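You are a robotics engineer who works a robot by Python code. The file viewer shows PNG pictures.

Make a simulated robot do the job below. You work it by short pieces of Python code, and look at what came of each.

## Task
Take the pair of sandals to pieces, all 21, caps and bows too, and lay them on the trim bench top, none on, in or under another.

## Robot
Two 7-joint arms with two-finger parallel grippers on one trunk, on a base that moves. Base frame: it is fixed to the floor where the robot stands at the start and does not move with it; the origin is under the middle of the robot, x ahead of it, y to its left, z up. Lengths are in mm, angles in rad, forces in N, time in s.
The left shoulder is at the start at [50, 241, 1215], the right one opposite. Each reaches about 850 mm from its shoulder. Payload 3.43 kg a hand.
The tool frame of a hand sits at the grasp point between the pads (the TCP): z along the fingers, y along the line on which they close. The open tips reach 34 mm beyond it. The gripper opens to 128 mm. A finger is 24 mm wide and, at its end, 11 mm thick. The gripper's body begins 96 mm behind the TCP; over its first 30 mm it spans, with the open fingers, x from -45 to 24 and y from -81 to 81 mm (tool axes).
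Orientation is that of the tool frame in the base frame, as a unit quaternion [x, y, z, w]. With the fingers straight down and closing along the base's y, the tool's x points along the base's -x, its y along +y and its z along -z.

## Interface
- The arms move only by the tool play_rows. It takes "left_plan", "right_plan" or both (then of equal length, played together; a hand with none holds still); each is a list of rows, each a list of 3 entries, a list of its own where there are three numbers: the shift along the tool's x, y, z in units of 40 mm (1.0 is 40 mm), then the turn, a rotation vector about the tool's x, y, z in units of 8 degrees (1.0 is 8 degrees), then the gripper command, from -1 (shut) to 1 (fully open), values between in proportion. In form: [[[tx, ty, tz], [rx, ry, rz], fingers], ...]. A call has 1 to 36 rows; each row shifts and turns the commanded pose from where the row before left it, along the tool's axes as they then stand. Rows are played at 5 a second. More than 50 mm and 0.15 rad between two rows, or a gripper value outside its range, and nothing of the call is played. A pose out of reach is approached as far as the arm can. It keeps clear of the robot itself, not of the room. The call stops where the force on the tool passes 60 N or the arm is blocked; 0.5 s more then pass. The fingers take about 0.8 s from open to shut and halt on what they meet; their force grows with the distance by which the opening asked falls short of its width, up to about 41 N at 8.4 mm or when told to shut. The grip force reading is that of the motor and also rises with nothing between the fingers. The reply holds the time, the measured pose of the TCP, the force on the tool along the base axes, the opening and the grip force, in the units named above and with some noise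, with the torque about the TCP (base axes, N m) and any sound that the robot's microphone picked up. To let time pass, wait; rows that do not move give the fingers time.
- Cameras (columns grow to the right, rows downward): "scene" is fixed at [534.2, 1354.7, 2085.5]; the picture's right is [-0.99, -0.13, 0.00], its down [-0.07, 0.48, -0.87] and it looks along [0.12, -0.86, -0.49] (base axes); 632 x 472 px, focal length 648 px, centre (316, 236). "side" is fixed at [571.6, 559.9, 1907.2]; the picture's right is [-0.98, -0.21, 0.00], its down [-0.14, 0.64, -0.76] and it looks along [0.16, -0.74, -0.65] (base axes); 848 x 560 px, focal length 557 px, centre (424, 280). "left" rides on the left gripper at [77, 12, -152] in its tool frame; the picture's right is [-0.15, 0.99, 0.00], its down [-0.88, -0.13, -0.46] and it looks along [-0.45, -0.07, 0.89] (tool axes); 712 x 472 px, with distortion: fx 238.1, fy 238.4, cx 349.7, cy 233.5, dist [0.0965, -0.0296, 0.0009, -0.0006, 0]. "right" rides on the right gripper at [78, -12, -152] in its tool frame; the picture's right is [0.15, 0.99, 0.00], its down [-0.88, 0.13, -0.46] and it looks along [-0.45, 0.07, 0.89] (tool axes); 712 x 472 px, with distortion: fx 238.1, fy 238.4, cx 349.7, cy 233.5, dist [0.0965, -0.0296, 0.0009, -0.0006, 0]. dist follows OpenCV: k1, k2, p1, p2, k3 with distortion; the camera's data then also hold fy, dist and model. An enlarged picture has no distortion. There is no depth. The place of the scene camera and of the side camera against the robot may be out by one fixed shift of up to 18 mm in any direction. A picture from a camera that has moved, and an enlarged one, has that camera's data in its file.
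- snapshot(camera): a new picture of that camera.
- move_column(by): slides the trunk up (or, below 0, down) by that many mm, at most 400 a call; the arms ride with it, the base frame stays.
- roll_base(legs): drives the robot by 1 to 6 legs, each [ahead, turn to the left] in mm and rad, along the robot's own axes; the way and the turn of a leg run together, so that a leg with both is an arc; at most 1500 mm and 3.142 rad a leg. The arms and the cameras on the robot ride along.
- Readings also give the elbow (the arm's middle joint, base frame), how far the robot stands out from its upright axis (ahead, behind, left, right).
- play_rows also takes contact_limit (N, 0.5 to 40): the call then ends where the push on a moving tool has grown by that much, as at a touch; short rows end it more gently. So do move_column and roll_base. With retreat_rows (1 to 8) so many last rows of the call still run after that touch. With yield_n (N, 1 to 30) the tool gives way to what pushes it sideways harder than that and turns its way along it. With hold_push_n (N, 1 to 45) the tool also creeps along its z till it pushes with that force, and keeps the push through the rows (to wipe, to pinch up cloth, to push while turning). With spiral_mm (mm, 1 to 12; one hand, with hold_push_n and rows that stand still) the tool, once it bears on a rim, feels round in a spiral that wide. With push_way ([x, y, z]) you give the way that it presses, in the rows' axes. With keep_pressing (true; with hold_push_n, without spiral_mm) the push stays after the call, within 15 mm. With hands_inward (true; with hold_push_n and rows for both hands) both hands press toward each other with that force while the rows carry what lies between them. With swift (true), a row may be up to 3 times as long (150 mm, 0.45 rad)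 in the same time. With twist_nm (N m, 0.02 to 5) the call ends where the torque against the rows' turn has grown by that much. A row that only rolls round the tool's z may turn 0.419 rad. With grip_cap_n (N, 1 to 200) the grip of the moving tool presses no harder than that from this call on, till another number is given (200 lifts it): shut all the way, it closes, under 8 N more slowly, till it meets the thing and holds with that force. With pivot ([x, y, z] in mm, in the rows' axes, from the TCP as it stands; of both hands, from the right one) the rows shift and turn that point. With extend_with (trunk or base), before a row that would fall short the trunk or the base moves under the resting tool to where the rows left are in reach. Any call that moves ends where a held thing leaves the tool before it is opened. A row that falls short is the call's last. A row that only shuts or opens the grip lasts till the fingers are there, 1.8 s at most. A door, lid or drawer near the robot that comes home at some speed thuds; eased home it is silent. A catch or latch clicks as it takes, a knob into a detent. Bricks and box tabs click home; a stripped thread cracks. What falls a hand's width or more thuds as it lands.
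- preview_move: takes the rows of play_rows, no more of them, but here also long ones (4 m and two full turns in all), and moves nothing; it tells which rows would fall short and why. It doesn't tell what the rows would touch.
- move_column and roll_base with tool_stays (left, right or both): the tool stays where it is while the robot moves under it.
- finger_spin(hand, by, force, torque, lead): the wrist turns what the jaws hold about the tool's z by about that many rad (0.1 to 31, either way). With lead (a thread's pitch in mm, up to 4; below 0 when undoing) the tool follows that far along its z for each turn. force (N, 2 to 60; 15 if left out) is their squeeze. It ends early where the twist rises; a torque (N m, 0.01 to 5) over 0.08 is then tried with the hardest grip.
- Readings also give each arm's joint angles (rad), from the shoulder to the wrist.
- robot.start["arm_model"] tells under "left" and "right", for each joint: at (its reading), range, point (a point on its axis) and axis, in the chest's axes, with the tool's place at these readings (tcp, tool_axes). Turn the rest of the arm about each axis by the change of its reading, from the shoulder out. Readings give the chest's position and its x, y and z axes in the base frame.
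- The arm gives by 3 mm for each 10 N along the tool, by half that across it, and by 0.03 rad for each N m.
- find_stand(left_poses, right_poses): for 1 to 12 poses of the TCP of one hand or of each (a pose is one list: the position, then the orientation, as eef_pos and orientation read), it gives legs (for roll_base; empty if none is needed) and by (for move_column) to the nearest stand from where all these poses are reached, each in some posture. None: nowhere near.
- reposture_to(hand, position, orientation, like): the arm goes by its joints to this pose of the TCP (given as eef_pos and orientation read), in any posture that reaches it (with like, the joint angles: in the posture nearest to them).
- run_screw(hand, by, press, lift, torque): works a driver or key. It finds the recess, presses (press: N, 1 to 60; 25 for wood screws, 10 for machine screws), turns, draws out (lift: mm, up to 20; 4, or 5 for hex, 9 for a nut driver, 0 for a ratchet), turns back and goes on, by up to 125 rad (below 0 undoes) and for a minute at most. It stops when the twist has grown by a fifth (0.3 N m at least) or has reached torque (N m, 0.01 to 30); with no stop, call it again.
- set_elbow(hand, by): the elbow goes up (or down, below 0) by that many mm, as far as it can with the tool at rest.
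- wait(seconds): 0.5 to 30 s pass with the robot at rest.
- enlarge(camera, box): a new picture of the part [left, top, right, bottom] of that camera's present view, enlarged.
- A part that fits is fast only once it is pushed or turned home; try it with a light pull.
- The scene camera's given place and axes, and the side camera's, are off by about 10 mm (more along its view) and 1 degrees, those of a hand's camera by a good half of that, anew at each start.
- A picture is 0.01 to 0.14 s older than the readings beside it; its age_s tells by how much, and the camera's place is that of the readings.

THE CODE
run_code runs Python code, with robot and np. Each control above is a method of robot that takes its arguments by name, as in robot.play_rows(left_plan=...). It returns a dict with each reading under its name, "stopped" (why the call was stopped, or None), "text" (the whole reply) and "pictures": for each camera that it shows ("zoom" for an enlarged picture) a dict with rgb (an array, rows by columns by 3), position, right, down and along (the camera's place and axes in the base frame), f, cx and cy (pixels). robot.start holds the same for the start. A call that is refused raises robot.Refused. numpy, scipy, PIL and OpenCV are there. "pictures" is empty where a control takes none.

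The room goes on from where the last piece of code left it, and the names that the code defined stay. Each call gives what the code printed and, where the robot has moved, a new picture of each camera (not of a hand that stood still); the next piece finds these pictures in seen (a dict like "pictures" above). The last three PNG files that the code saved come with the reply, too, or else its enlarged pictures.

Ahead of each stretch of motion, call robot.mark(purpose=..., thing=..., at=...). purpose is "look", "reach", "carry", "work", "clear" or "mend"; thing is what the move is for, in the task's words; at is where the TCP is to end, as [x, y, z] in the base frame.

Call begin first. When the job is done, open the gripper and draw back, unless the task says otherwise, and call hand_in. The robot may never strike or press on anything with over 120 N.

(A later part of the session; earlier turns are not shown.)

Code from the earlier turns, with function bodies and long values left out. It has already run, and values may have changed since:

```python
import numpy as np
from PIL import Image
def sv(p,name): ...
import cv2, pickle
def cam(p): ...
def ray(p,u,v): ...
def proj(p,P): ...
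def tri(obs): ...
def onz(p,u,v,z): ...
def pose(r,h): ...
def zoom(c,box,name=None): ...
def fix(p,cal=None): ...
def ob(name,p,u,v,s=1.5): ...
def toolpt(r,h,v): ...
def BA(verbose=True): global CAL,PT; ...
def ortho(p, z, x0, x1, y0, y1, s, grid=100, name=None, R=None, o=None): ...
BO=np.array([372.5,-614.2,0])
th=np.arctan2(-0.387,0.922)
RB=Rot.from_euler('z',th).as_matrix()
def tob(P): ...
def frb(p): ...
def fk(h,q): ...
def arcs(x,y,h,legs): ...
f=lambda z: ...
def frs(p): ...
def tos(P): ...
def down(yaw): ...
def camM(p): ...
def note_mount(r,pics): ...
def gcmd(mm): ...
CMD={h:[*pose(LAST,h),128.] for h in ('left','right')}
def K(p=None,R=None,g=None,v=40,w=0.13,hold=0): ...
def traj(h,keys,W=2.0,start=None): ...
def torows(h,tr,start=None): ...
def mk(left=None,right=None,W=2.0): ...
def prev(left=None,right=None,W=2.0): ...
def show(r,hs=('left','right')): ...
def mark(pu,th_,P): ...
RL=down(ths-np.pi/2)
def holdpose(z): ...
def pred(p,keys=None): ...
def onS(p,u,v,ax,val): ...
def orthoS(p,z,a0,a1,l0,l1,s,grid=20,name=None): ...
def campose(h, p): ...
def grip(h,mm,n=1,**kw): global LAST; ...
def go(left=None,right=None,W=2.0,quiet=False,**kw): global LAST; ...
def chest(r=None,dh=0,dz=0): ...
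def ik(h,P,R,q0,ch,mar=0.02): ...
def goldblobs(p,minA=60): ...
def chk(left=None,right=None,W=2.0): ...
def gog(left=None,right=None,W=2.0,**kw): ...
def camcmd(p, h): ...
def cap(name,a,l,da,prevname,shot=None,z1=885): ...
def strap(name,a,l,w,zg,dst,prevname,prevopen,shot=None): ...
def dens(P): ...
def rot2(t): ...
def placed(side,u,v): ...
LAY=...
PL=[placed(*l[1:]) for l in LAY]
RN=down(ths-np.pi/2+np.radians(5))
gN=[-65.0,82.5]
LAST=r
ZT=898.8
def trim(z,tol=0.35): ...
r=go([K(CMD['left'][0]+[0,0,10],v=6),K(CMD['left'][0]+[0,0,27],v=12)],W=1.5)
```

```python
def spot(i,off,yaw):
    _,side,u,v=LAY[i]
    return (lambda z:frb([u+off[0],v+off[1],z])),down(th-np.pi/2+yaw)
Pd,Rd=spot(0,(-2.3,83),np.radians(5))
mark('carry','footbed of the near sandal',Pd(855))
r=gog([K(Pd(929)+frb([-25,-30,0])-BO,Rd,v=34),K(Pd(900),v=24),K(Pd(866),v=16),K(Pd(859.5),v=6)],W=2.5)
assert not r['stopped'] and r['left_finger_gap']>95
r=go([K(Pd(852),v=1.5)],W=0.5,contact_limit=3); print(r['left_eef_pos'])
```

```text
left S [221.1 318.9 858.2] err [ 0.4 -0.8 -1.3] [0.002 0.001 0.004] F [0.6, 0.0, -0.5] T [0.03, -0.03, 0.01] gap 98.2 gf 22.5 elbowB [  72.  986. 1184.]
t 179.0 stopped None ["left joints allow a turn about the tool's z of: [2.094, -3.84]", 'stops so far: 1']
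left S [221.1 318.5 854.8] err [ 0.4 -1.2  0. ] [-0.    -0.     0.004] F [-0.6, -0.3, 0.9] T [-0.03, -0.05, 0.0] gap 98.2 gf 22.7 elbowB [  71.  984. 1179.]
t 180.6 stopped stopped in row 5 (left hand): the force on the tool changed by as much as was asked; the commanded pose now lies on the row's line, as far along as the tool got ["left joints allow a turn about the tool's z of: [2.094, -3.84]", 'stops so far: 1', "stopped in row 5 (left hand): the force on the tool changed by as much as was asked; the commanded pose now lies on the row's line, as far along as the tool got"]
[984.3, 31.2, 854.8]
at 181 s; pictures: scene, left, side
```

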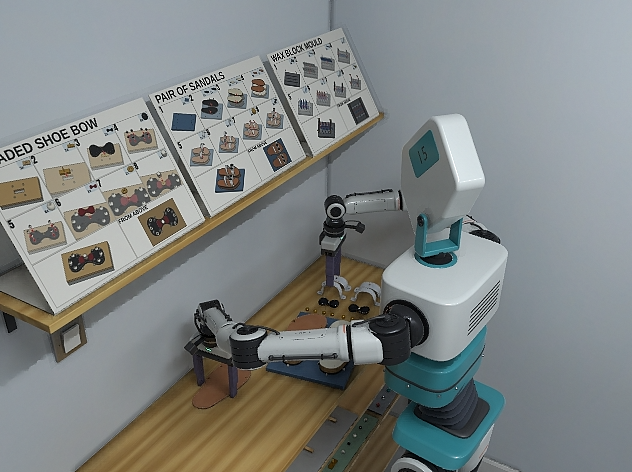

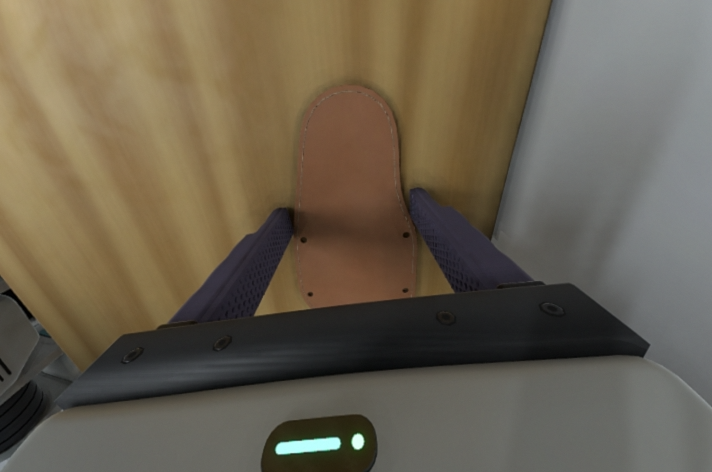

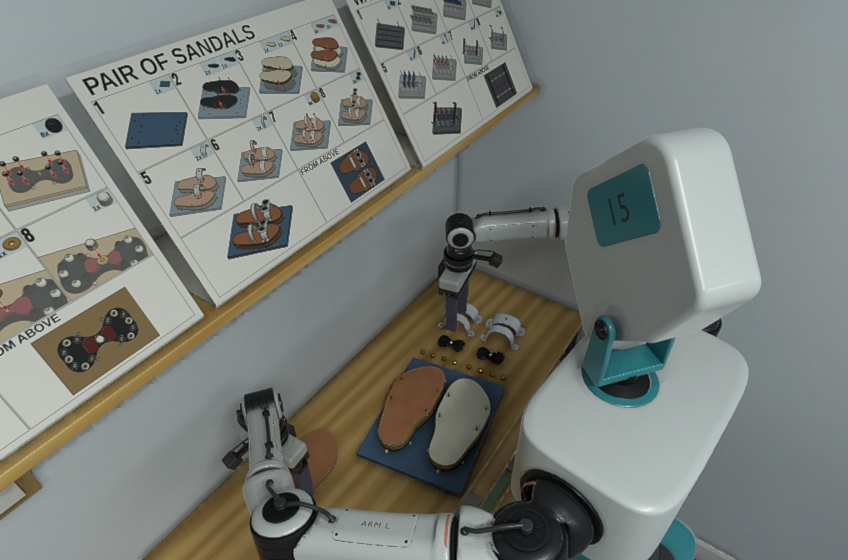

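```python
mark('clear','footbed of the near sandal',Pd(880))
grip('left',111)
mark('reach','midsole of the near sandal',frs([*gN,881]))
gN=[-64.3,82.5]
r=gog([K(Pd(885),v=20),K(frs([-50,110,925]),RN,v=42),K(frs([*gN,918]),v=22),K(frs([*gN,900]),v=12),K(frs([*gN,881]),v=10)])
assert not r['stopped'] and np.linalg.norm(r['left_contact_force'])<3
mark('work','midsole of the near sandal',frs([*gN,930]))
r=grip('left',0,grip_cap_n=26); show(r,['left'])
r=go([K(CMD['left'][0]+[0,0,12],v=4)],W=1,contact_limit=8)
O2=zoom('side',[410,400,510,485],'z2.png')
O3=zoom('scene',[280,325,385,395],'z3.png')
```

```text
left S [-63.7  81.1 880.6] err [ 0.6 -1.4 -0.4] [-0.002 -0.004  0.001] F [0.2, 0.6, -0.2] T [0.0, 0.0, 0.0] gap 111.2 gf 0.1 elbowB [ 100.  836. 1181.]
t 185.3 stopped None ["left joints allow a turn about the tool's z of: [3.316, -2.618]", 'stops so far: 1']
left S [-64.1  81.9 882.2] err [ 0.2 -0.6  1.2] [ 0.  0. -0.] F [-0.3, 1.3, 4.2] T [0.01, 0.09, 0.01] gap 99.3 gf 24.0 elbowB [ 100.  836. 1181.]
t 187.0 stopped None ["left joints allow a turn about the tool's z of: [3.316, -2.618]", 'stops so far: 1']
left S [-64.2  83.1 892.4] err [ 0.1  0.6 -0.6] [-0.    -0.003 -0.   ] F [0.7, 0.8, -1.6] T [0.04, 0.02, 0.01] gap 99.3 gf 23.7 elbowB [ 102.  837. 1188.]
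t 188.2 stopped None ["left joints allow a turn about the tool's z of: [3.316, -2.618]", 'stops so far: 1']
at 188 s; pictures: scene, left, side, z2.png, z3.png
```

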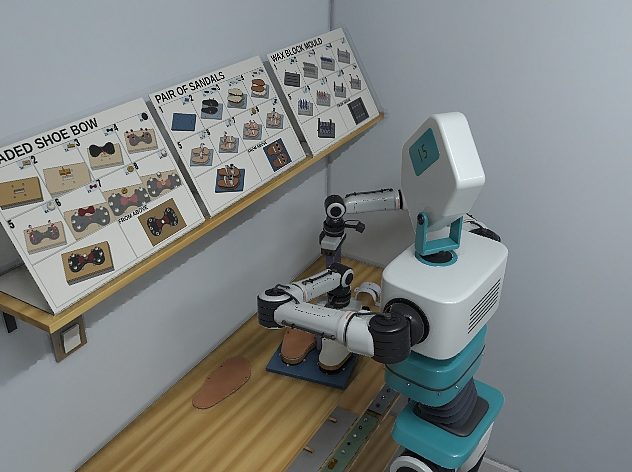

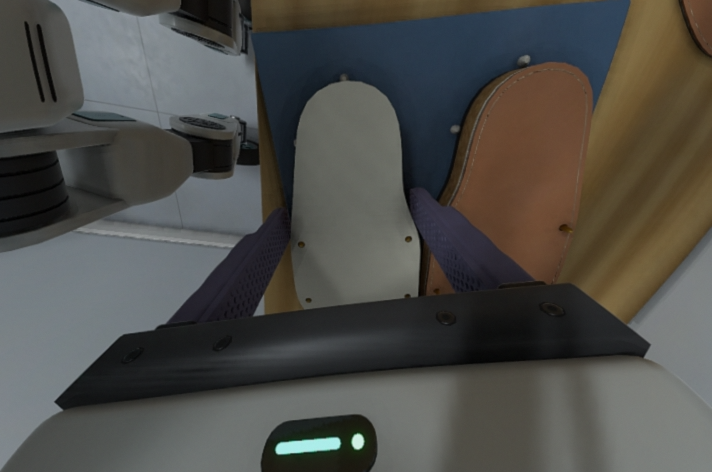

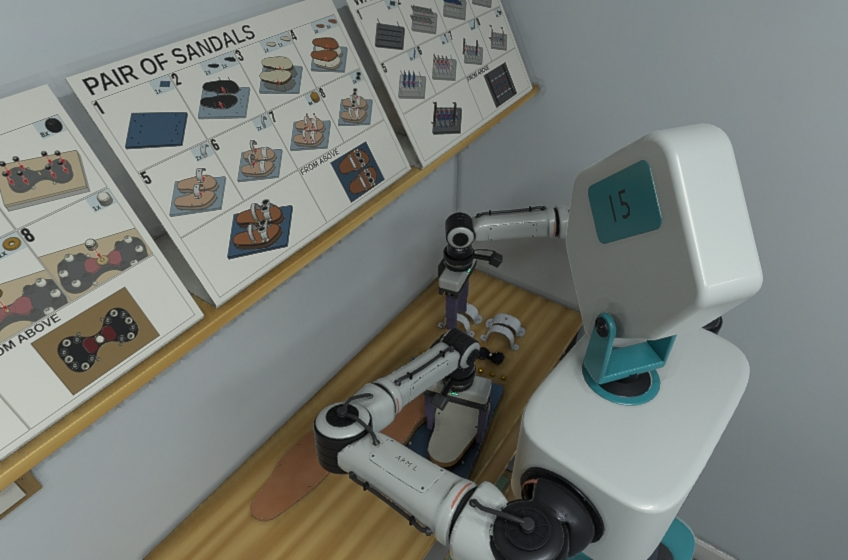

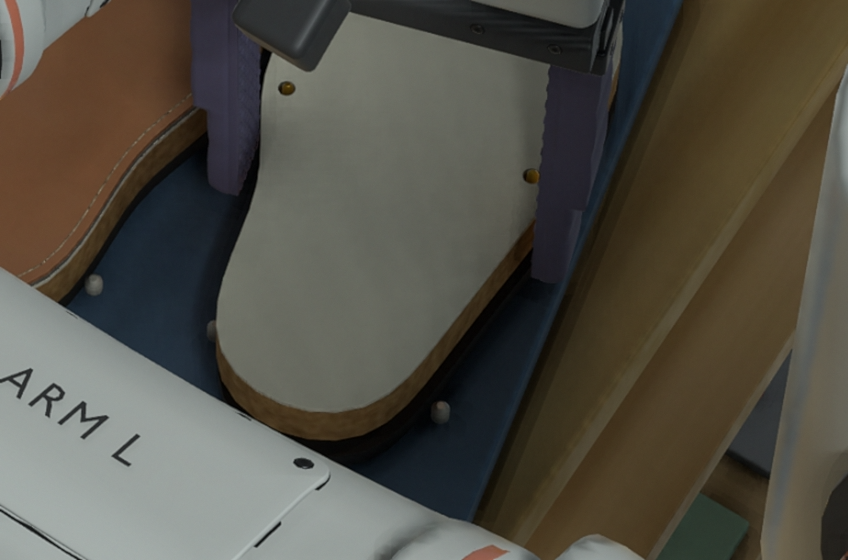

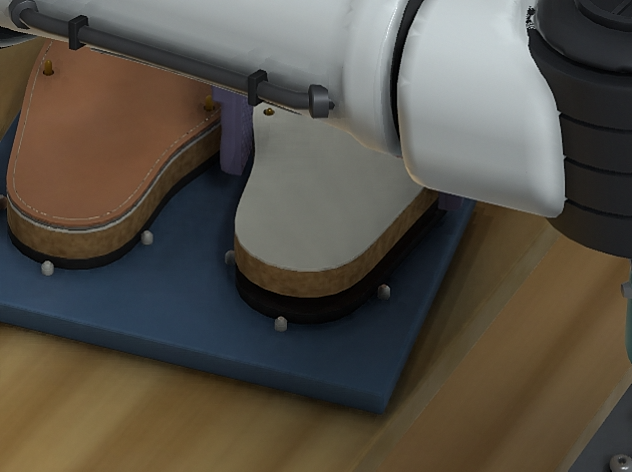

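```python
r=go([K(frs([*gN,918]),v=7),K(frs([*gN,932]),v=12)],W=1.5)
O3=zoom('scene',[280,315,385,385],'z3.png')
assert not r['stopped'] and r['left_finger_gap']>95
```

```text
left S [-62.4  82.5 932. ] err [ 1.9  0.  -0. ] [-0.    -0.003 -0.   ] F [-0.8, -0.3, -0.5] T [0.04, 0.0, 0.01] gap 99.3 gf 23.5 elbowB [ 106.  838. 1204.]
t 189.8 stopped None ["left joints allow a turn about the tool's z of: [3.316, -2.793]", 'stops so far: 1']
at 190 s; pictures: scene, left, side, z3.png
```

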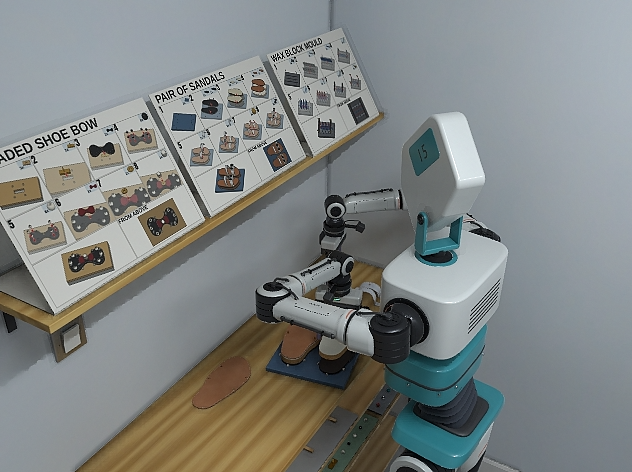

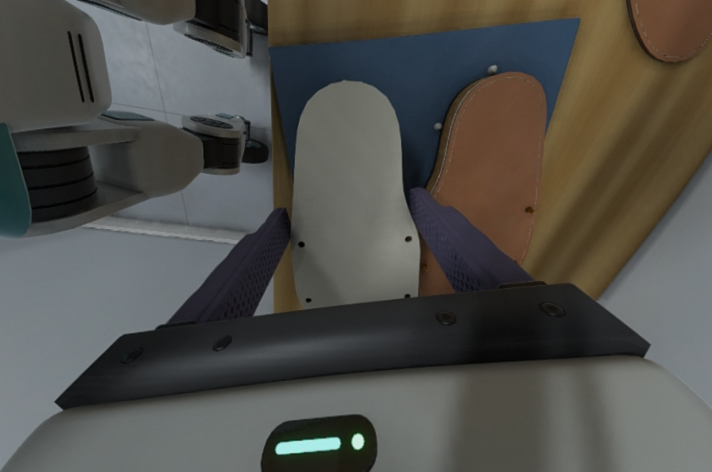

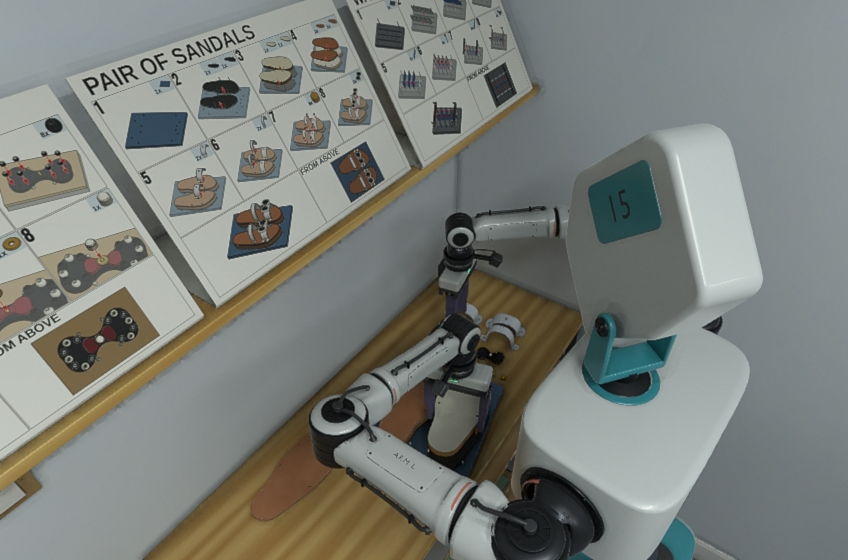

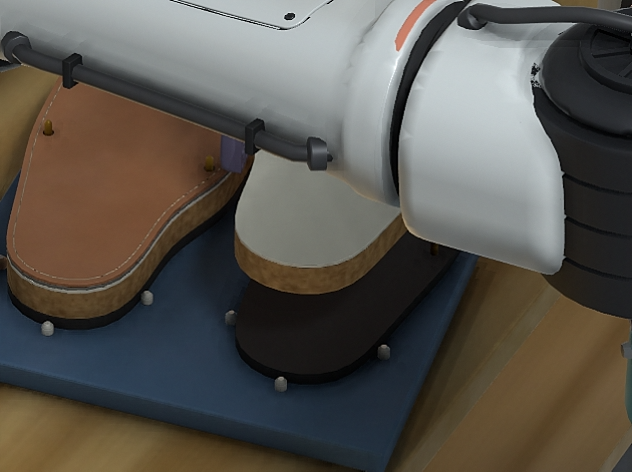

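```python
Pd,Rd=spot(1,(-1.8,83),np.radians(5))
mark('carry','midsole of the near sandal',Pd(860))
r=gog([K(Pd(930)+frb([0,-30,0])-BO,Rd,v=34),K(Pd(900),v=24),K(Pd(871),v=16),K(Pd(864),v=6)],W=2.5)
assert not r['stopped'] and r['left_finger_gap']>95
r=go([K(Pd(855),v=1.8)],W=0.5,contact_limit=3); print(r['left_eef_pos'])
assert r['stopped'] or r['left_contact_force'][2]>1
ZMID=r['left_eef_pos'][2]-882.2; print('midsole drop',ZMID)
mark('clear','midsole of the near sandal',Pd(890))
grip('left',111)
mark('reach','outsole of the near sandal',frs([*gN,871]))
r=gog([K(Pd(897),v=20),K(frs([-62,112,922]),RN,v=42),K(frs([*gN,915]),v=22),K(frs([*gN,884]),v=14),K(frs([*gN,871]),v=7),K(hold=1)])
O2=zoom('side',[410,400,510,485],'z2.png')
O1=zoom('left',[225,130,495,290],'z1.png')
```

```text
left S [-11.7 370.8 862.5] err [ 1.5 -0.8 -1.5] [-0.002  0.003  0.005] F [0.6, -0.4, -0.2] T [0.05, 0.02, -0.01] gap 99.3 gf 23.5 elbowB [ -27. 1102. 1193.]
t 193.9 stopped None ["left joints allow a turn about the tool's z of: [2.793, -3.142]", 'stops so far: 1']
left S [-12.7 370.3 859.2] err [ 0.5 -1.3  0. ] [-0.003  0.     0.004] F [0.0, 0.1, 0.7] T [-0.04, -0.06, 0.02] gap 99.3 gf 23.4 elbowB [ -27. 1102. 1190.]
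t 195.2 stopped stopped in row 4 (left hand): the force on the tool changed by as much as was asked; the commanded pose now lies on the row's line, as far along as the tool got ["left joints allow a turn about the tool's z of: [2.793, -3.316]", 'stops so far: 1', "stopped in row 4 (left hand): the force on the tool changed by as much as was asked; the commanded pose now lies on the row's line, as far along as the tool got"]
[764.7, 126.6, 859.2]
midsole drop -23.0
left S [-63.7  81.5 871.4] err [ 0.6 -1.   0.4] [-0.001 -0.001 -0.004] F [-0.7, 1.3, -0.3] T [0.03, 0.0, 0.0] gap 110.8 gf 0.1 elbowB [  97.  837. 1156.]
t 199.8 stopped None ["left joints allow a turn about the tool's z of: [3.316, -2.967]", 'stops so far: 1']
at 200 s; pictures: scene, left, side, z2.png, z1.png
```

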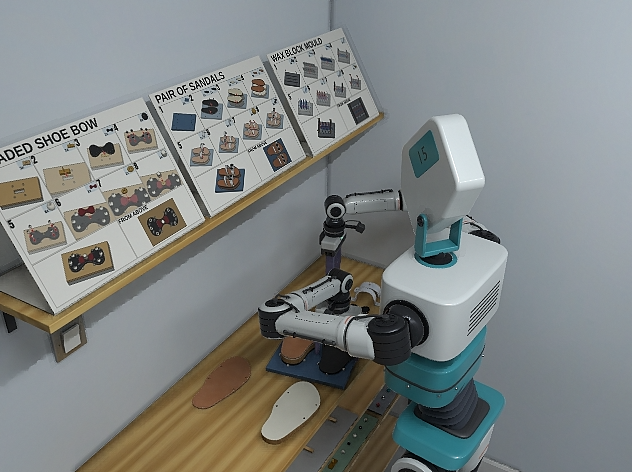

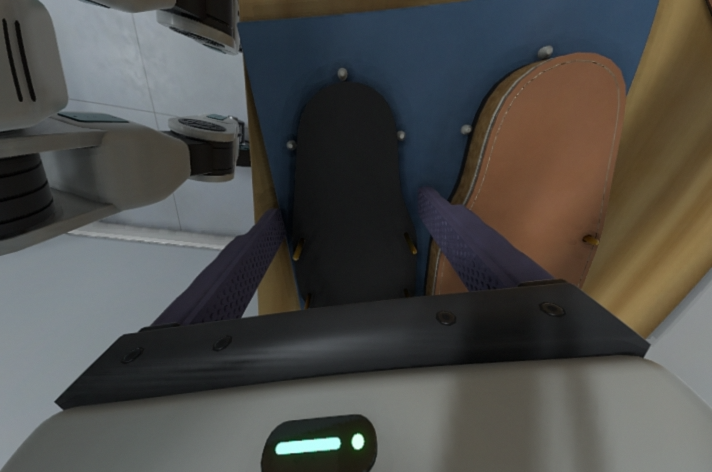

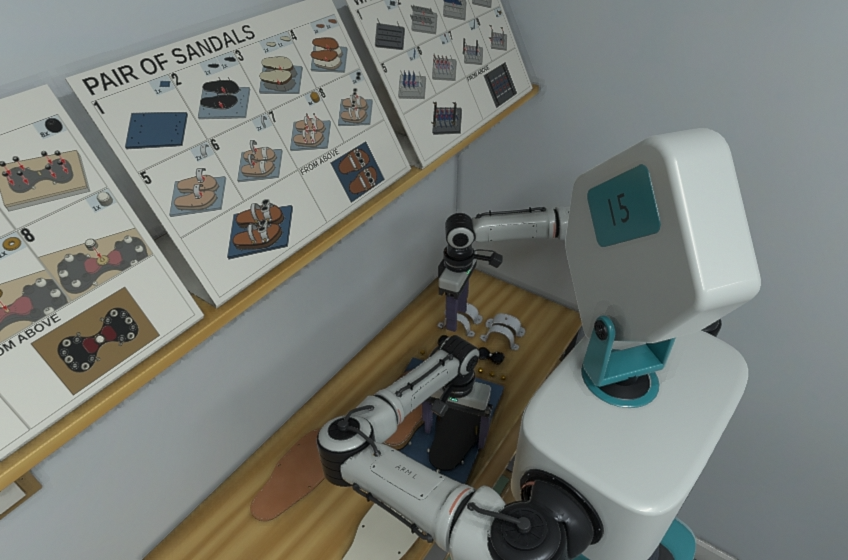

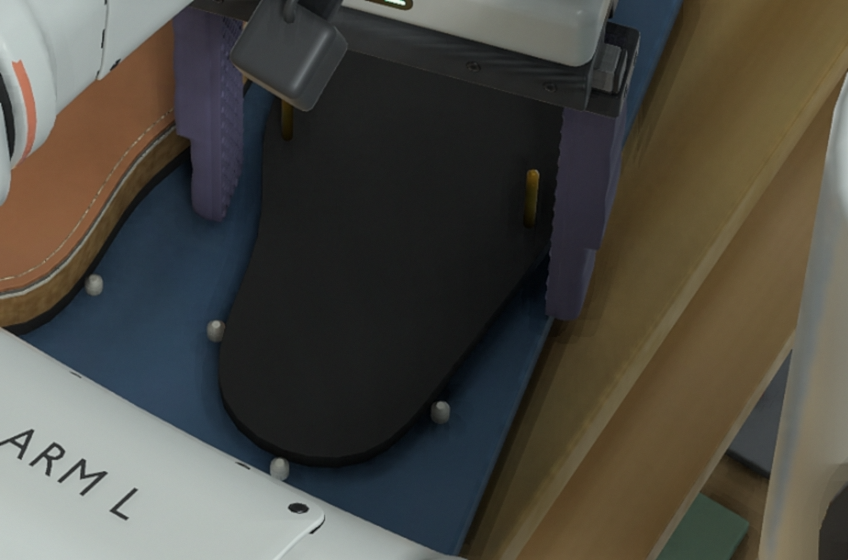

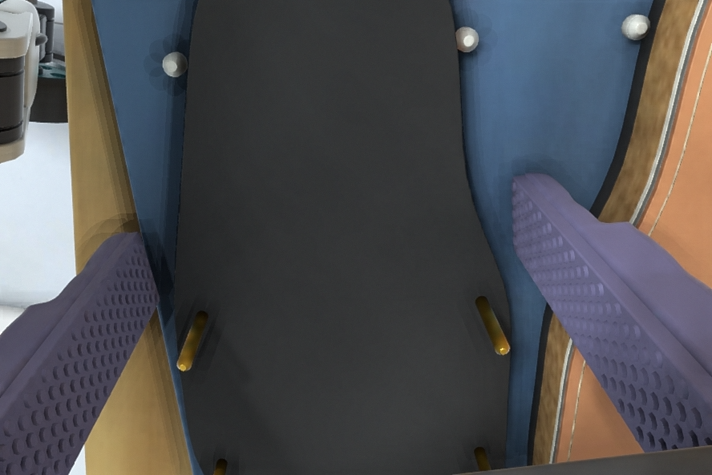

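```python
mark('work','outsole of the near sandal',frs([*gN,885]))
r=grip('left',0,grip_cap_n=33); show(r,['left']); zg=r['left_eef_pos'][2]
r=go([K(CMD['left'][0]+[0,0,13],v=5)],W=1,contact_limit=8)
O3=zoom('scene',[280,325,385,395],'z3.png')
O1=zoom('right',[420,40,712,220],'z1.png')
```

```text
left S [-64.   81.4 871.2] err [ 0.3 -1.1  0.2] [-0.001 -0.001  0.003] F [-0.9, -0.5, -0.6] T [-0.01, -0.04, -0.02] gap 99.3 gf 31.8 elbowB [  97.  837. 1156.]
t 200.6 stopped None ["left joints allow a turn about the tool's z of: [3.316, -2.967]", 'stops so far: 1']
left S [-64.1  80.  884.2] err [ 0.2 -2.5  0.2] [-0.001 -0.001  0.003] F [-0.8, -0.2, -0.5] T [0.01, -0.03, -0.01] gap 99.3 gf 31.2 elbowB [  99.  838. 1162.]
t 201.7 stopped None ["left joints allow a turn about the tool's z of: [3.316, -2.793]", 'stops so far: 1']
at 202 s; pictures: scene, left, side, z3.png, z1.png
```

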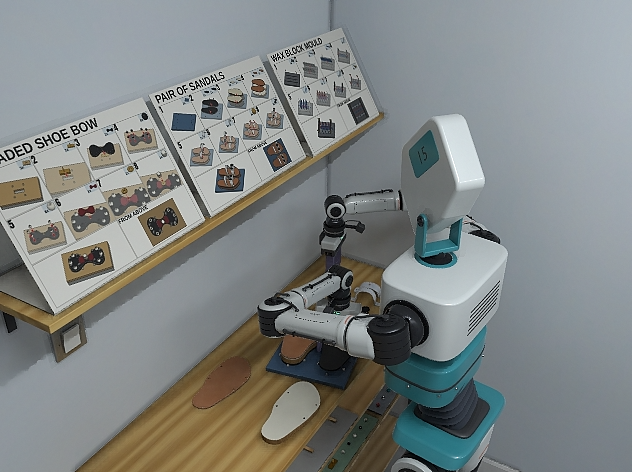

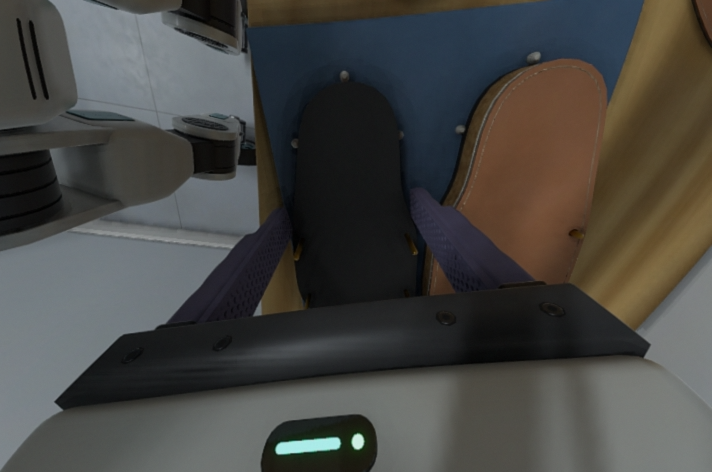

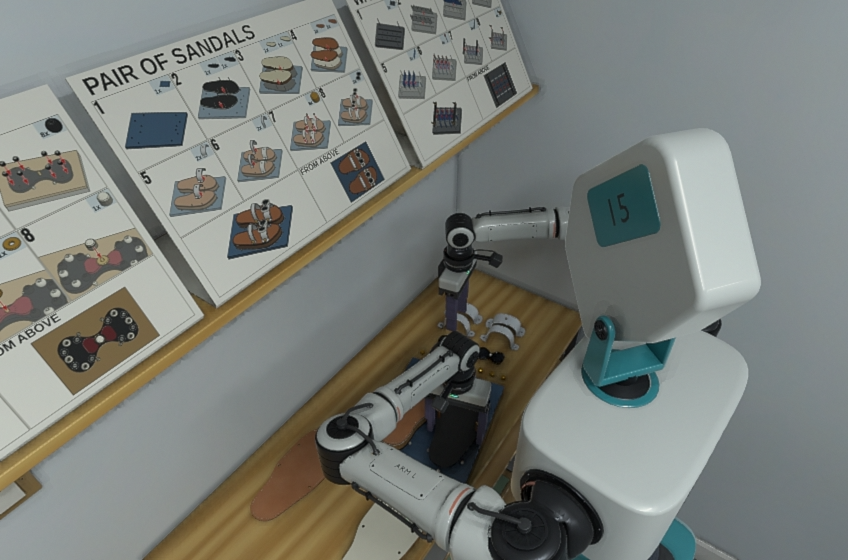

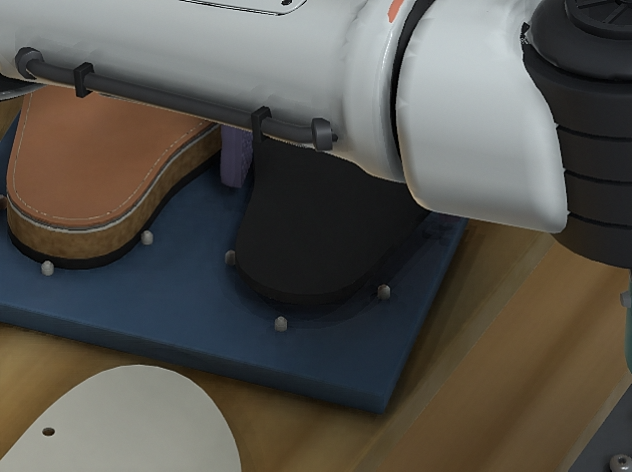

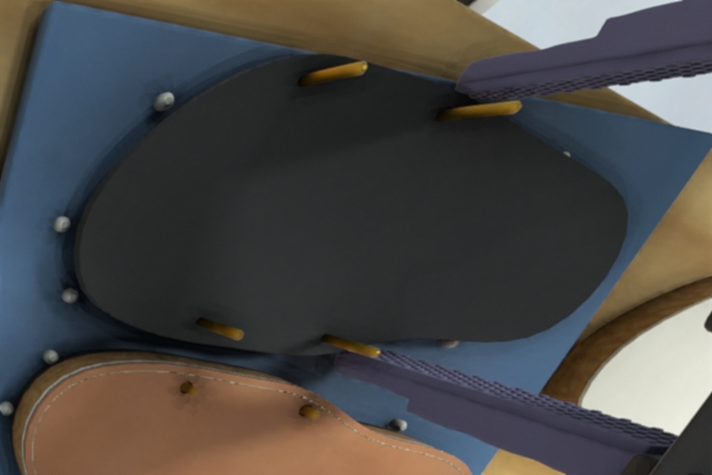

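```python
Pd,Rd=spot(2,(-1.8,82),np.radians(5))
mark('carry','outsole of the near sandal',Pd(856))
r=gog([K(frs([*gN,925]),v=16),K(Pd(922)+frb([-8,-35,0])-BO,Rd,v=36),K(Pd(895),v=24),K(Pd(867),v=16),K(Pd(860.5),v=6)],W=2.5)
assert not r['stopped'] and r['left_finger_gap']>95
r=go([K(Pd(852),v=1.8)],W=0.5,contact_limit=3); print(r['left_eef_pos'])
assert r['stopped'] or r['left_contact_force'][2]>1
ZOUT=r['left_eef_pos'][2]-zg; print('outsole drop',ZOUT)
mark('clear','outsole of the near sandal',Pd(905))
grip('left',111)
gF=[60.0,28]
mark('reach','footbed of the far sandal',frs([*gF,895.7]))
r=gog([K(Pd(915),v=22),K(frs([62,60,930]),RL,124,v=42),K(frs([*gF,922]),v=22),K(frs([*gF,903]),v=10),K(frs([*gF,895.6]),v=4),K(hold=1)])
O1=zoom('left',[205,130,515,300],'z1.png')
O2=zoom('right',[420,120,680,300],'z2.png')
```

```text
left S [132.7 477.4 860.4] err [ 1.1 -0.9 -0.1] [-0.002 -0.001  0.004] F [0.3, 1.4, -1.9] T [0.04, -0.06, 0.0] gap 99.3 gf 30.9 elbowB [ -47. 1115. 1199.]
t 206.1 stopped None ["left joints allow a turn about the tool's z of: [2.094, -3.84]", 'stops so far: 1']
left S [130.7 478.1 855.6] err [-1.  -0.1  0. ] [-0.002 -0.001  0.004] F [0.1, -0.8, -1.5] T [0.06, 0.0, 0.03] gap 99.3 gf 30.8 elbowB [ -44. 1113. 1197.]
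t 207.7 stopped stopped in row 5 (left hand): the force on the tool changed by as much as was asked; the commanded pose now lies on the row's line, as far along as the tool got ["left joints allow a turn about the tool's z of: [2.094, -3.84]", 'stops so far: 1', "stopped in row 5 (left hand): the force on the tool changed by as much as was asked; the commanded pose now lies on the row's line, as far along as the tool got"]
[926.0, 205.1, 855.6]
outsole drop -15.600000000000023
left S [ 60.8  26.9 895.7] err [ 0.8 -1.1  0.1] [-0.004  0.005  0.005] F [0.3, 0.2, 0.0] T [-0.02, 0.02, 0.0] gap 123.2 gf 0.0 elbowB [  96.  788. 1170.]
t 214.2 stopped None ["left joints allow a turn about the tool's z of: [2.793, -3.142]", 'stops so far: 1']
at 214 s; pictures: scene, left, side, z1.png, z2.png
```

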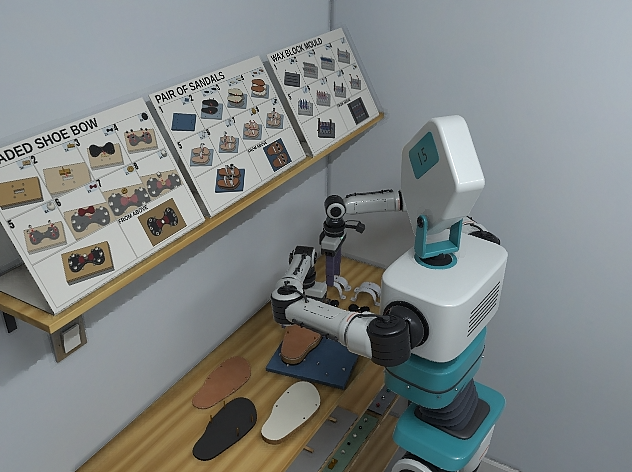

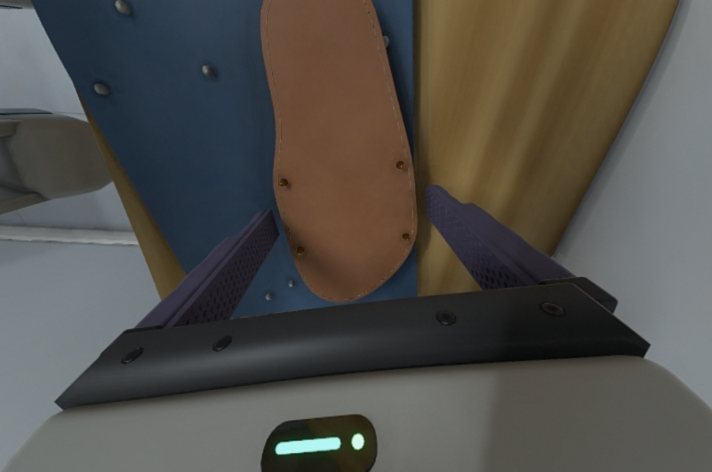

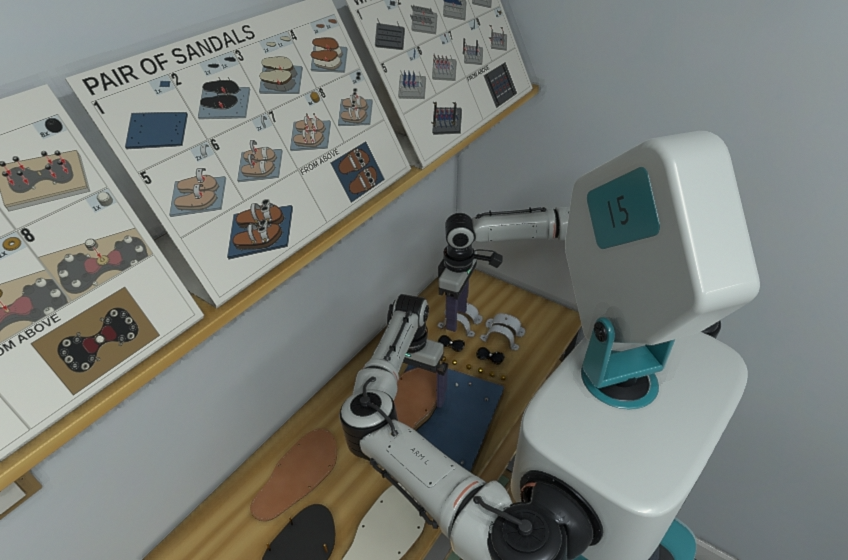

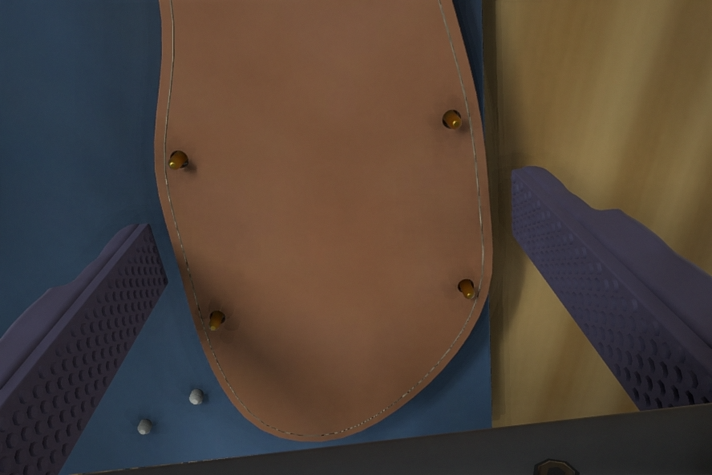

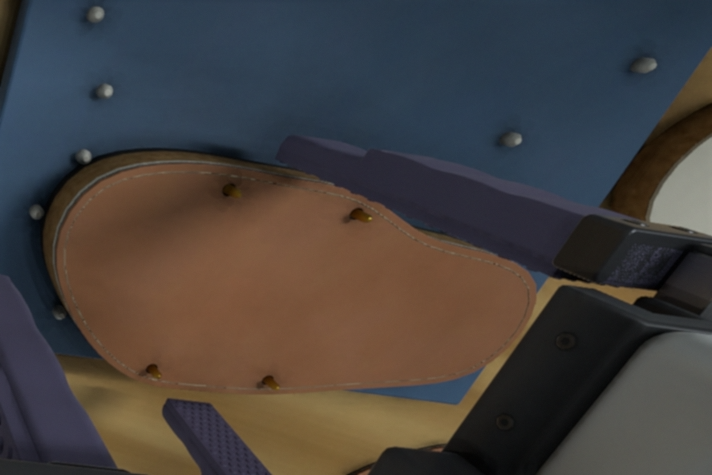

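```python
mark('work','footbed of the far sandal',frs([*gF,912]))
r=grip('left',0,grip_cap_n=26); show(r,['left']); zg=r['left_eef_pos'][2]
r=go([K(CMD['left'][0]+[0,0,7],v=3.5)],W=1,contact_limit=8)
O2=zoom('right',[420,160,640,290],'z2.png')
O3=zoom('scene',[255,315,360,385],'z3.png')
```

```text
left S [ 60.8  26.9 895.8] err [ 0.8 -1.1  0.2] [-0.004  0.005  0.005] F [0.1, 0.1, 0.1] T [-0.02, 0.0, -0.01] gap 110.0 gf 24.7 elbowB [  96.  788. 1170.]
t 215.5 stopped None ["left joints allow a turn about the tool's z of: [2.793, -3.142]", 'stops so far: 1']
left S [ 60.2  27.5 902.9] err [ 0.2 -0.5  0.3] [-0.004  0.005  0.005] F [-0.7, 0.5, 0.0] T [-0.03, 0.02, 0.02] gap 110.0 gf 24.3 elbowB [  96.  790. 1173.]
t 216.6 stopped None ["left joints allow a turn about the tool's z of: [2.793, -3.142]", 'stops so far: 1']
at 217 s; pictures: scene, left, side, z2.png, z3.png
```

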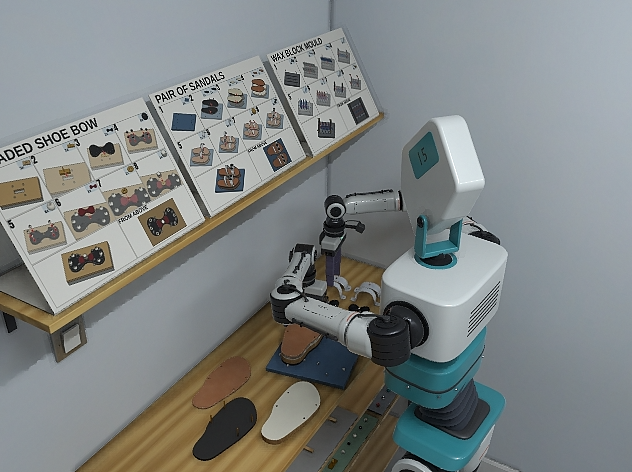

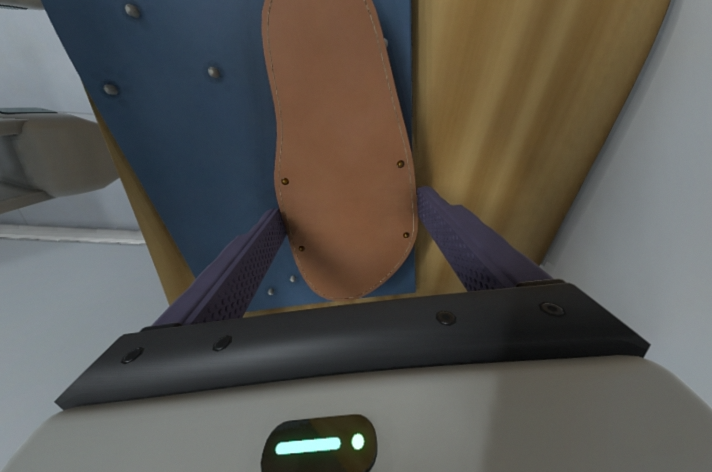

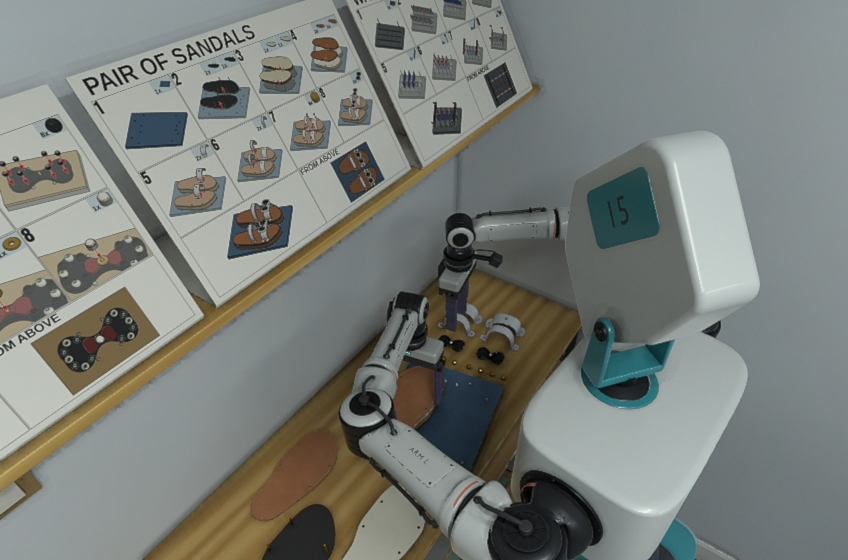

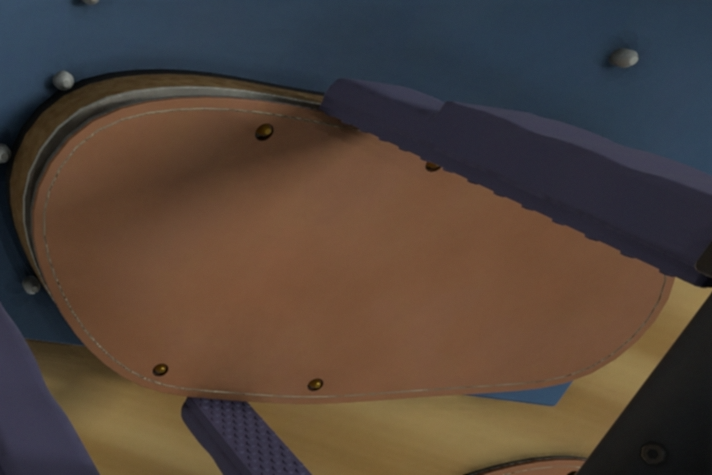

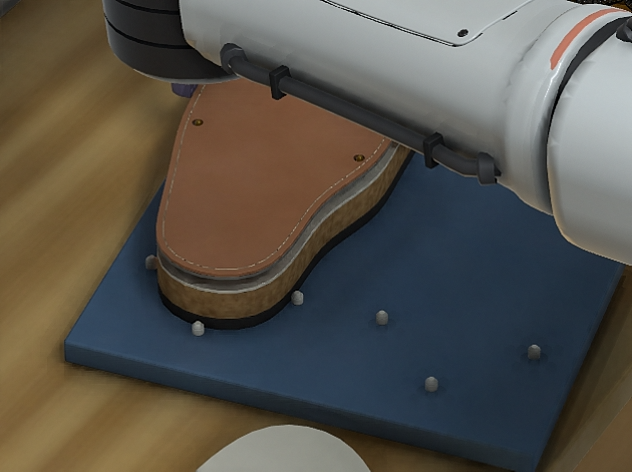

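```python
Pd,Rd=spot(3,(0,27.5),0)
mark('carry','footbed of the far sandal',Pd(855))
r=gog([K(frs([*gF,912]),v=6),K(frs([*gF,930]),v=14),K(Pd(927)+frb([-8,-35,0])-BO,Rd,v=36),K(Pd(897),v=24),K(Pd(866),v=16),K(Pd(859.5),v=6)],W=2.5)
assert not r['stopped'] and r['left_finger_gap']>106
r=go([K(Pd(851.5),v=1.8)],W=0.5,contact_limit=3); print(r['left_eef_pos'])
assert r['stopped'] or r['left_contact_force'][2]>1
O1=zoom('left',[130,0,600,320],'z1.png')
mark('clear','footbed of the far sandal',Pd(905))
grip('left',121)
mark('reach','midsole of the far sandal',frs([*gF,881]))
r=gog([K(Pd(912),v=22),K(frs([64,62,930]),RL,124,v=42),K(frs([*gF,920]),v=22),K(frs([*gF,900]),v=12),K(frs([*gF,881.5]),v=10)])
assert not r['stopped'] and np.linalg.norm(r['left_contact_force'])<3
mark('work','midsole of the far sandal',frs([*gF,930]))
r=grip('left',0,grip_cap_n=26); show(r,['left']); zg=r['left_eef_pos'][2]
r=go([K(CMD['left'][0]+[0,0,14],v=5)],W=1,contact_limit=8)
O3=zoom('scene',[255,315,360,385],'z3.png')
```

```text
left S [265.1 518.6 860. ] err [ 0.5 -0.9  0.5] [-0.002 -0.001 -0.001] F [0.5, 0.2, -0.9] T [-0.03, 0.01, 0.04] gap 110.0 gf 24.0 elbowB [  27. 1053. 1168.]
t 221.6 stopped None ["left joints allow a turn about the tool's z of: [1.396, -4.363]", 'stops so far: 1']
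left S [265.1 517.7 855.9] err [ 0.4 -1.8  0. ] [-0.    -0.    -0.001] F [-1.1, 0.2, 0.4] T [0.0, 0.05, 0.0] gap 110.0 gf 24.3 elbowB [  26. 1051. 1166.]
t 223.1 stopped stopped in row 5 (left hand): the force on the tool changed by as much as was asked; the commanded pose now lies on the row's line, as far along as the tool got ["left joints allow a turn about the tool's z of: [1.396, -4.363]", 'stops so far: 1', "stopped in row 5 (left hand): the force on the tool changed by as much as was asked; the commanded pose now lies on the row's line, as far along as the tool got"]
[1065.5, 218.3, 855.9]
left S [ 60.8  28.  882.6] err [0.8 0.  1.1] [0.    0.003 0.002] F [-0.5, 0.1, -0.2] T [-0.02, -0.02, -0.04] gap 123.5 gf 0.1 elbowB [  95.  785. 1157.]
t 228.6 stopped None ["left joints allow a turn about the tool's z of: [2.793, -3.142]", 'stops so far: 1']
left S [ 60.8  28.  882.5] err [0.8 0.  1. ] [0.    0.003 0.002] F [0.0, 1.7, 0.2] T [0.02, 0.05, 0.02] gap 110.1 gf 24.0 elbowB [  95.  785. 1157.]
t 229.8 stopped None ["left joints allow a turn about the tool's z of: [2.793, -3.142]", 'stops so far: 1']
left S [ 59.7  26.4 895.3] err [-0.3 -1.6 -0.2] [0.    0.003 0.002] F [0.0, -0.7, -0.3] T [-0.02, -0.02, -0.02] gap 110.1 gf 23.6 elbowB [  94.  786. 1163.]
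t 231.1 stopped None ["left joints allow a turn about the tool's z of: [2.793, -3.142]", 'stops so far: 1']
at 231 s; pictures: scene, left, side, z1.png, z3.png
```

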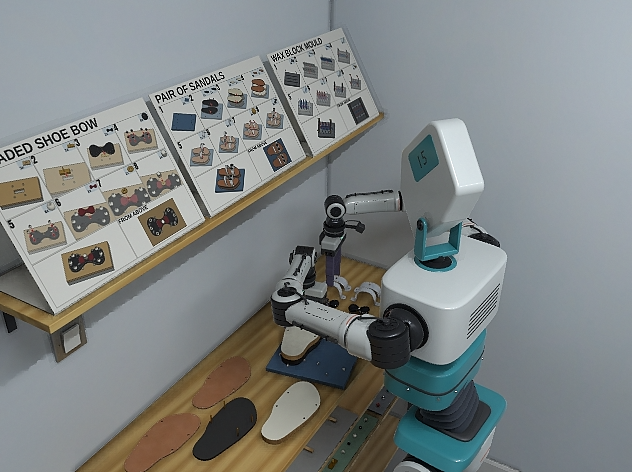

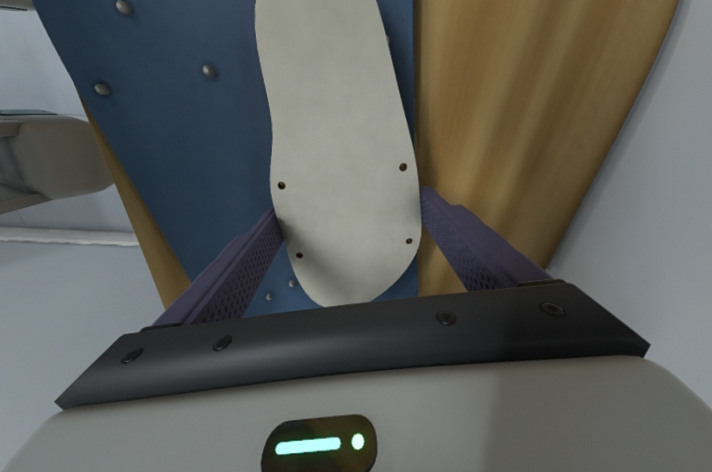

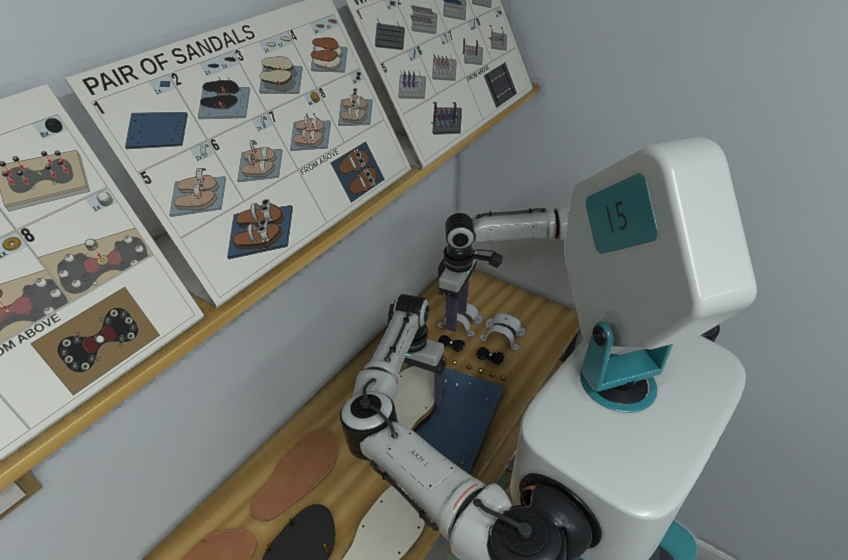

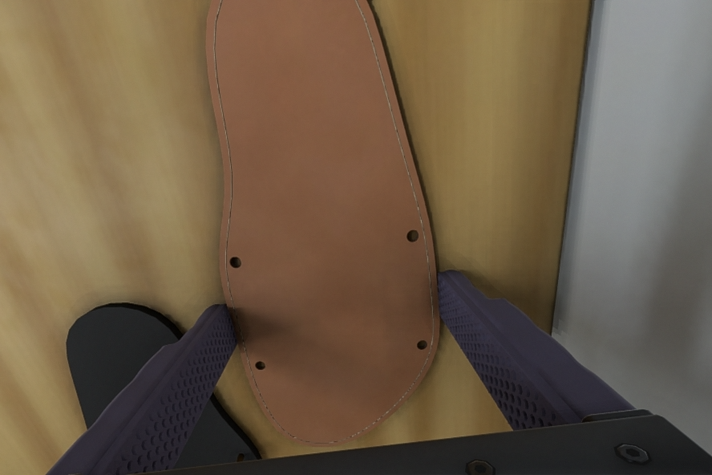

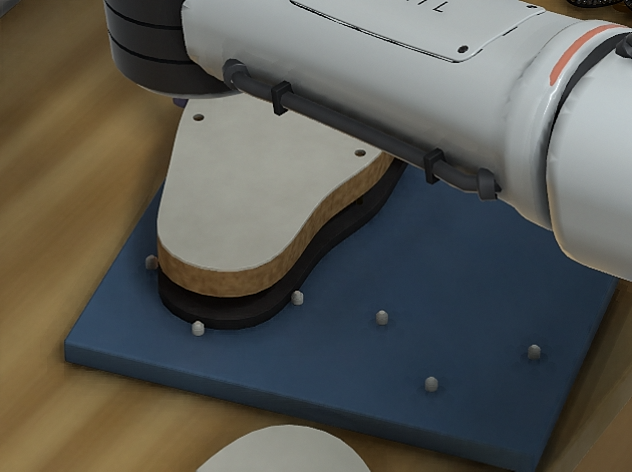

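```python
def laycheck(p,name,z=821):
    s=1.3; im=ortho(p,z,-40,460,620,1400,s,100,None,RB,BO).copy()
    for poly,gp,fing in PL:
        cv2.polylines(im,[np.round(np.stack([(1400-poly[:,1])*s,(460-poly[:,0])*s],1)).astype(np.int32)],True,(255,0,0),1)
    Image.fromarray(im).save(name)
laycheck(zoom('scene',[100,330,360,472]),'z1.png')
```

```text
at 231 s; pictures: z1.png
```

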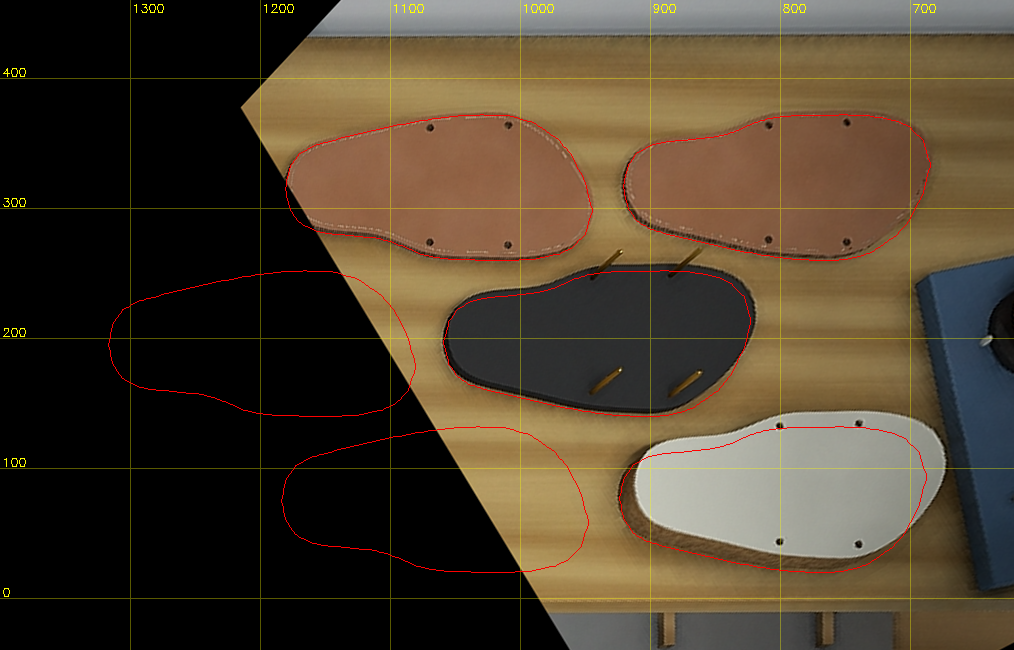

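```python
r=go([K(frs([*gF,918]),v=7),K(frs([*gF,933]),v=12)],W=1.5)
assert not r['stopped'] and r['left_finger_gap']>106 and abs(r['left_contact_force'][2])<2.5
O3=zoom('side',[355,370,455,470],'z3.png')
Pd,Rd=spot(4,(0,27.5),0)
mark('carry','midsole of the far sandal',Pd(859.5))
r=gog([K(Pd(931)+frb([4,-25,0])-BO,Rd,v=38),K(Pd(903),v=24),K(Pd(871),v=16),K(Pd(864),v=6)],W=2.5)
assert not r['stopped'] and r['left_finger_gap']>106
r=go([K(Pd(855.5),v=1.8)],W=0.5,contact_limit=3); print(r['left_eef_pos'])
assert r['stopped'] or r['left_contact_force'][2]>1
O1=zoom('left',[130,0,600,320],'z1.png')
mark('clear','midsole of the far sandal',Pd(910))
grip('left',121)
mark('reach','outsole of the far sandal',frs([*gF,871]))
r=gog([K(Pd(918),v=22),K(frs([56,62,932]),RL,124,v=42),K(frs([*gF,920]),v=22),K(frs([*gF,884]),v=14),K(frs([*gF,871]),v=7),K(hold=1)])
```

```text
left S [ 61.7  27.3 933.6] err [ 1.7 -0.7  0.6] [0.    0.003 0.002] F [0.8, 0.2, -0.2] T [-0.02, -0.01, -0.01] gap 110.1 gf 24.2 elbowB [ 100.  791. 1186.]
t 232.6 stopped None ["left joints allow a turn about the tool's z of: [2.793, -3.142]", 'stops so far: 1']
left S [ 31.4 570.7 864.4] err [ 1.1 -0.7  0.4] [-0.001  0.004 -0.006] F [0.9, 0.2, -0.6] T [0.0, 0.02, 0.01] gap 110.1 gf 23.7 elbowB [-174. 1162. 1213.]
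t 237.3 stopped None ["left joints allow a turn about the tool's z of: [1.92, -4.014]", 'stops so far: 1']
left S [ 31.5 570.5 858.4] err [ 1.2 -0.9  0. ] [-0.001  0.002 -0.006] F [0.3, 0.1, -0.7] T [0.06, -0.03, 0.03] gap 110.1 gf 23.6 elbowB [-174. 1160. 1210.]
t 238.9 stopped stopped in row 5 (left hand): the force on the tool changed by as much as was asked; the commanded pose now lies on the row's line, as far along as the tool got ["left joints allow a turn about the tool's z of: [1.92, -4.014]", 'stops so far: 1', "stopped in row 5 (left hand): the force on the tool changed by as much as was asked; the commanded pose now lies on the row's line, as far along as the tool got"]
[846.3, 314.7, 858.4]
left S [ 60.8  27.3 871. ] err [ 0.8 -0.7 -0. ] [-0.001  0.002 -0.002] F [-0.4, 0.2, -1.3] T [0.01, 0.0, 0.0] gap 124.5 gf 0.0 elbowB [  92.  787. 1150.]
t 244.6 stopped None ["left joints allow a turn about the tool's z of: [2.793, -3.142]", 'stops so far: 1']
at 245 s; pictures: scene, left, side, z3.png, z1.png
```

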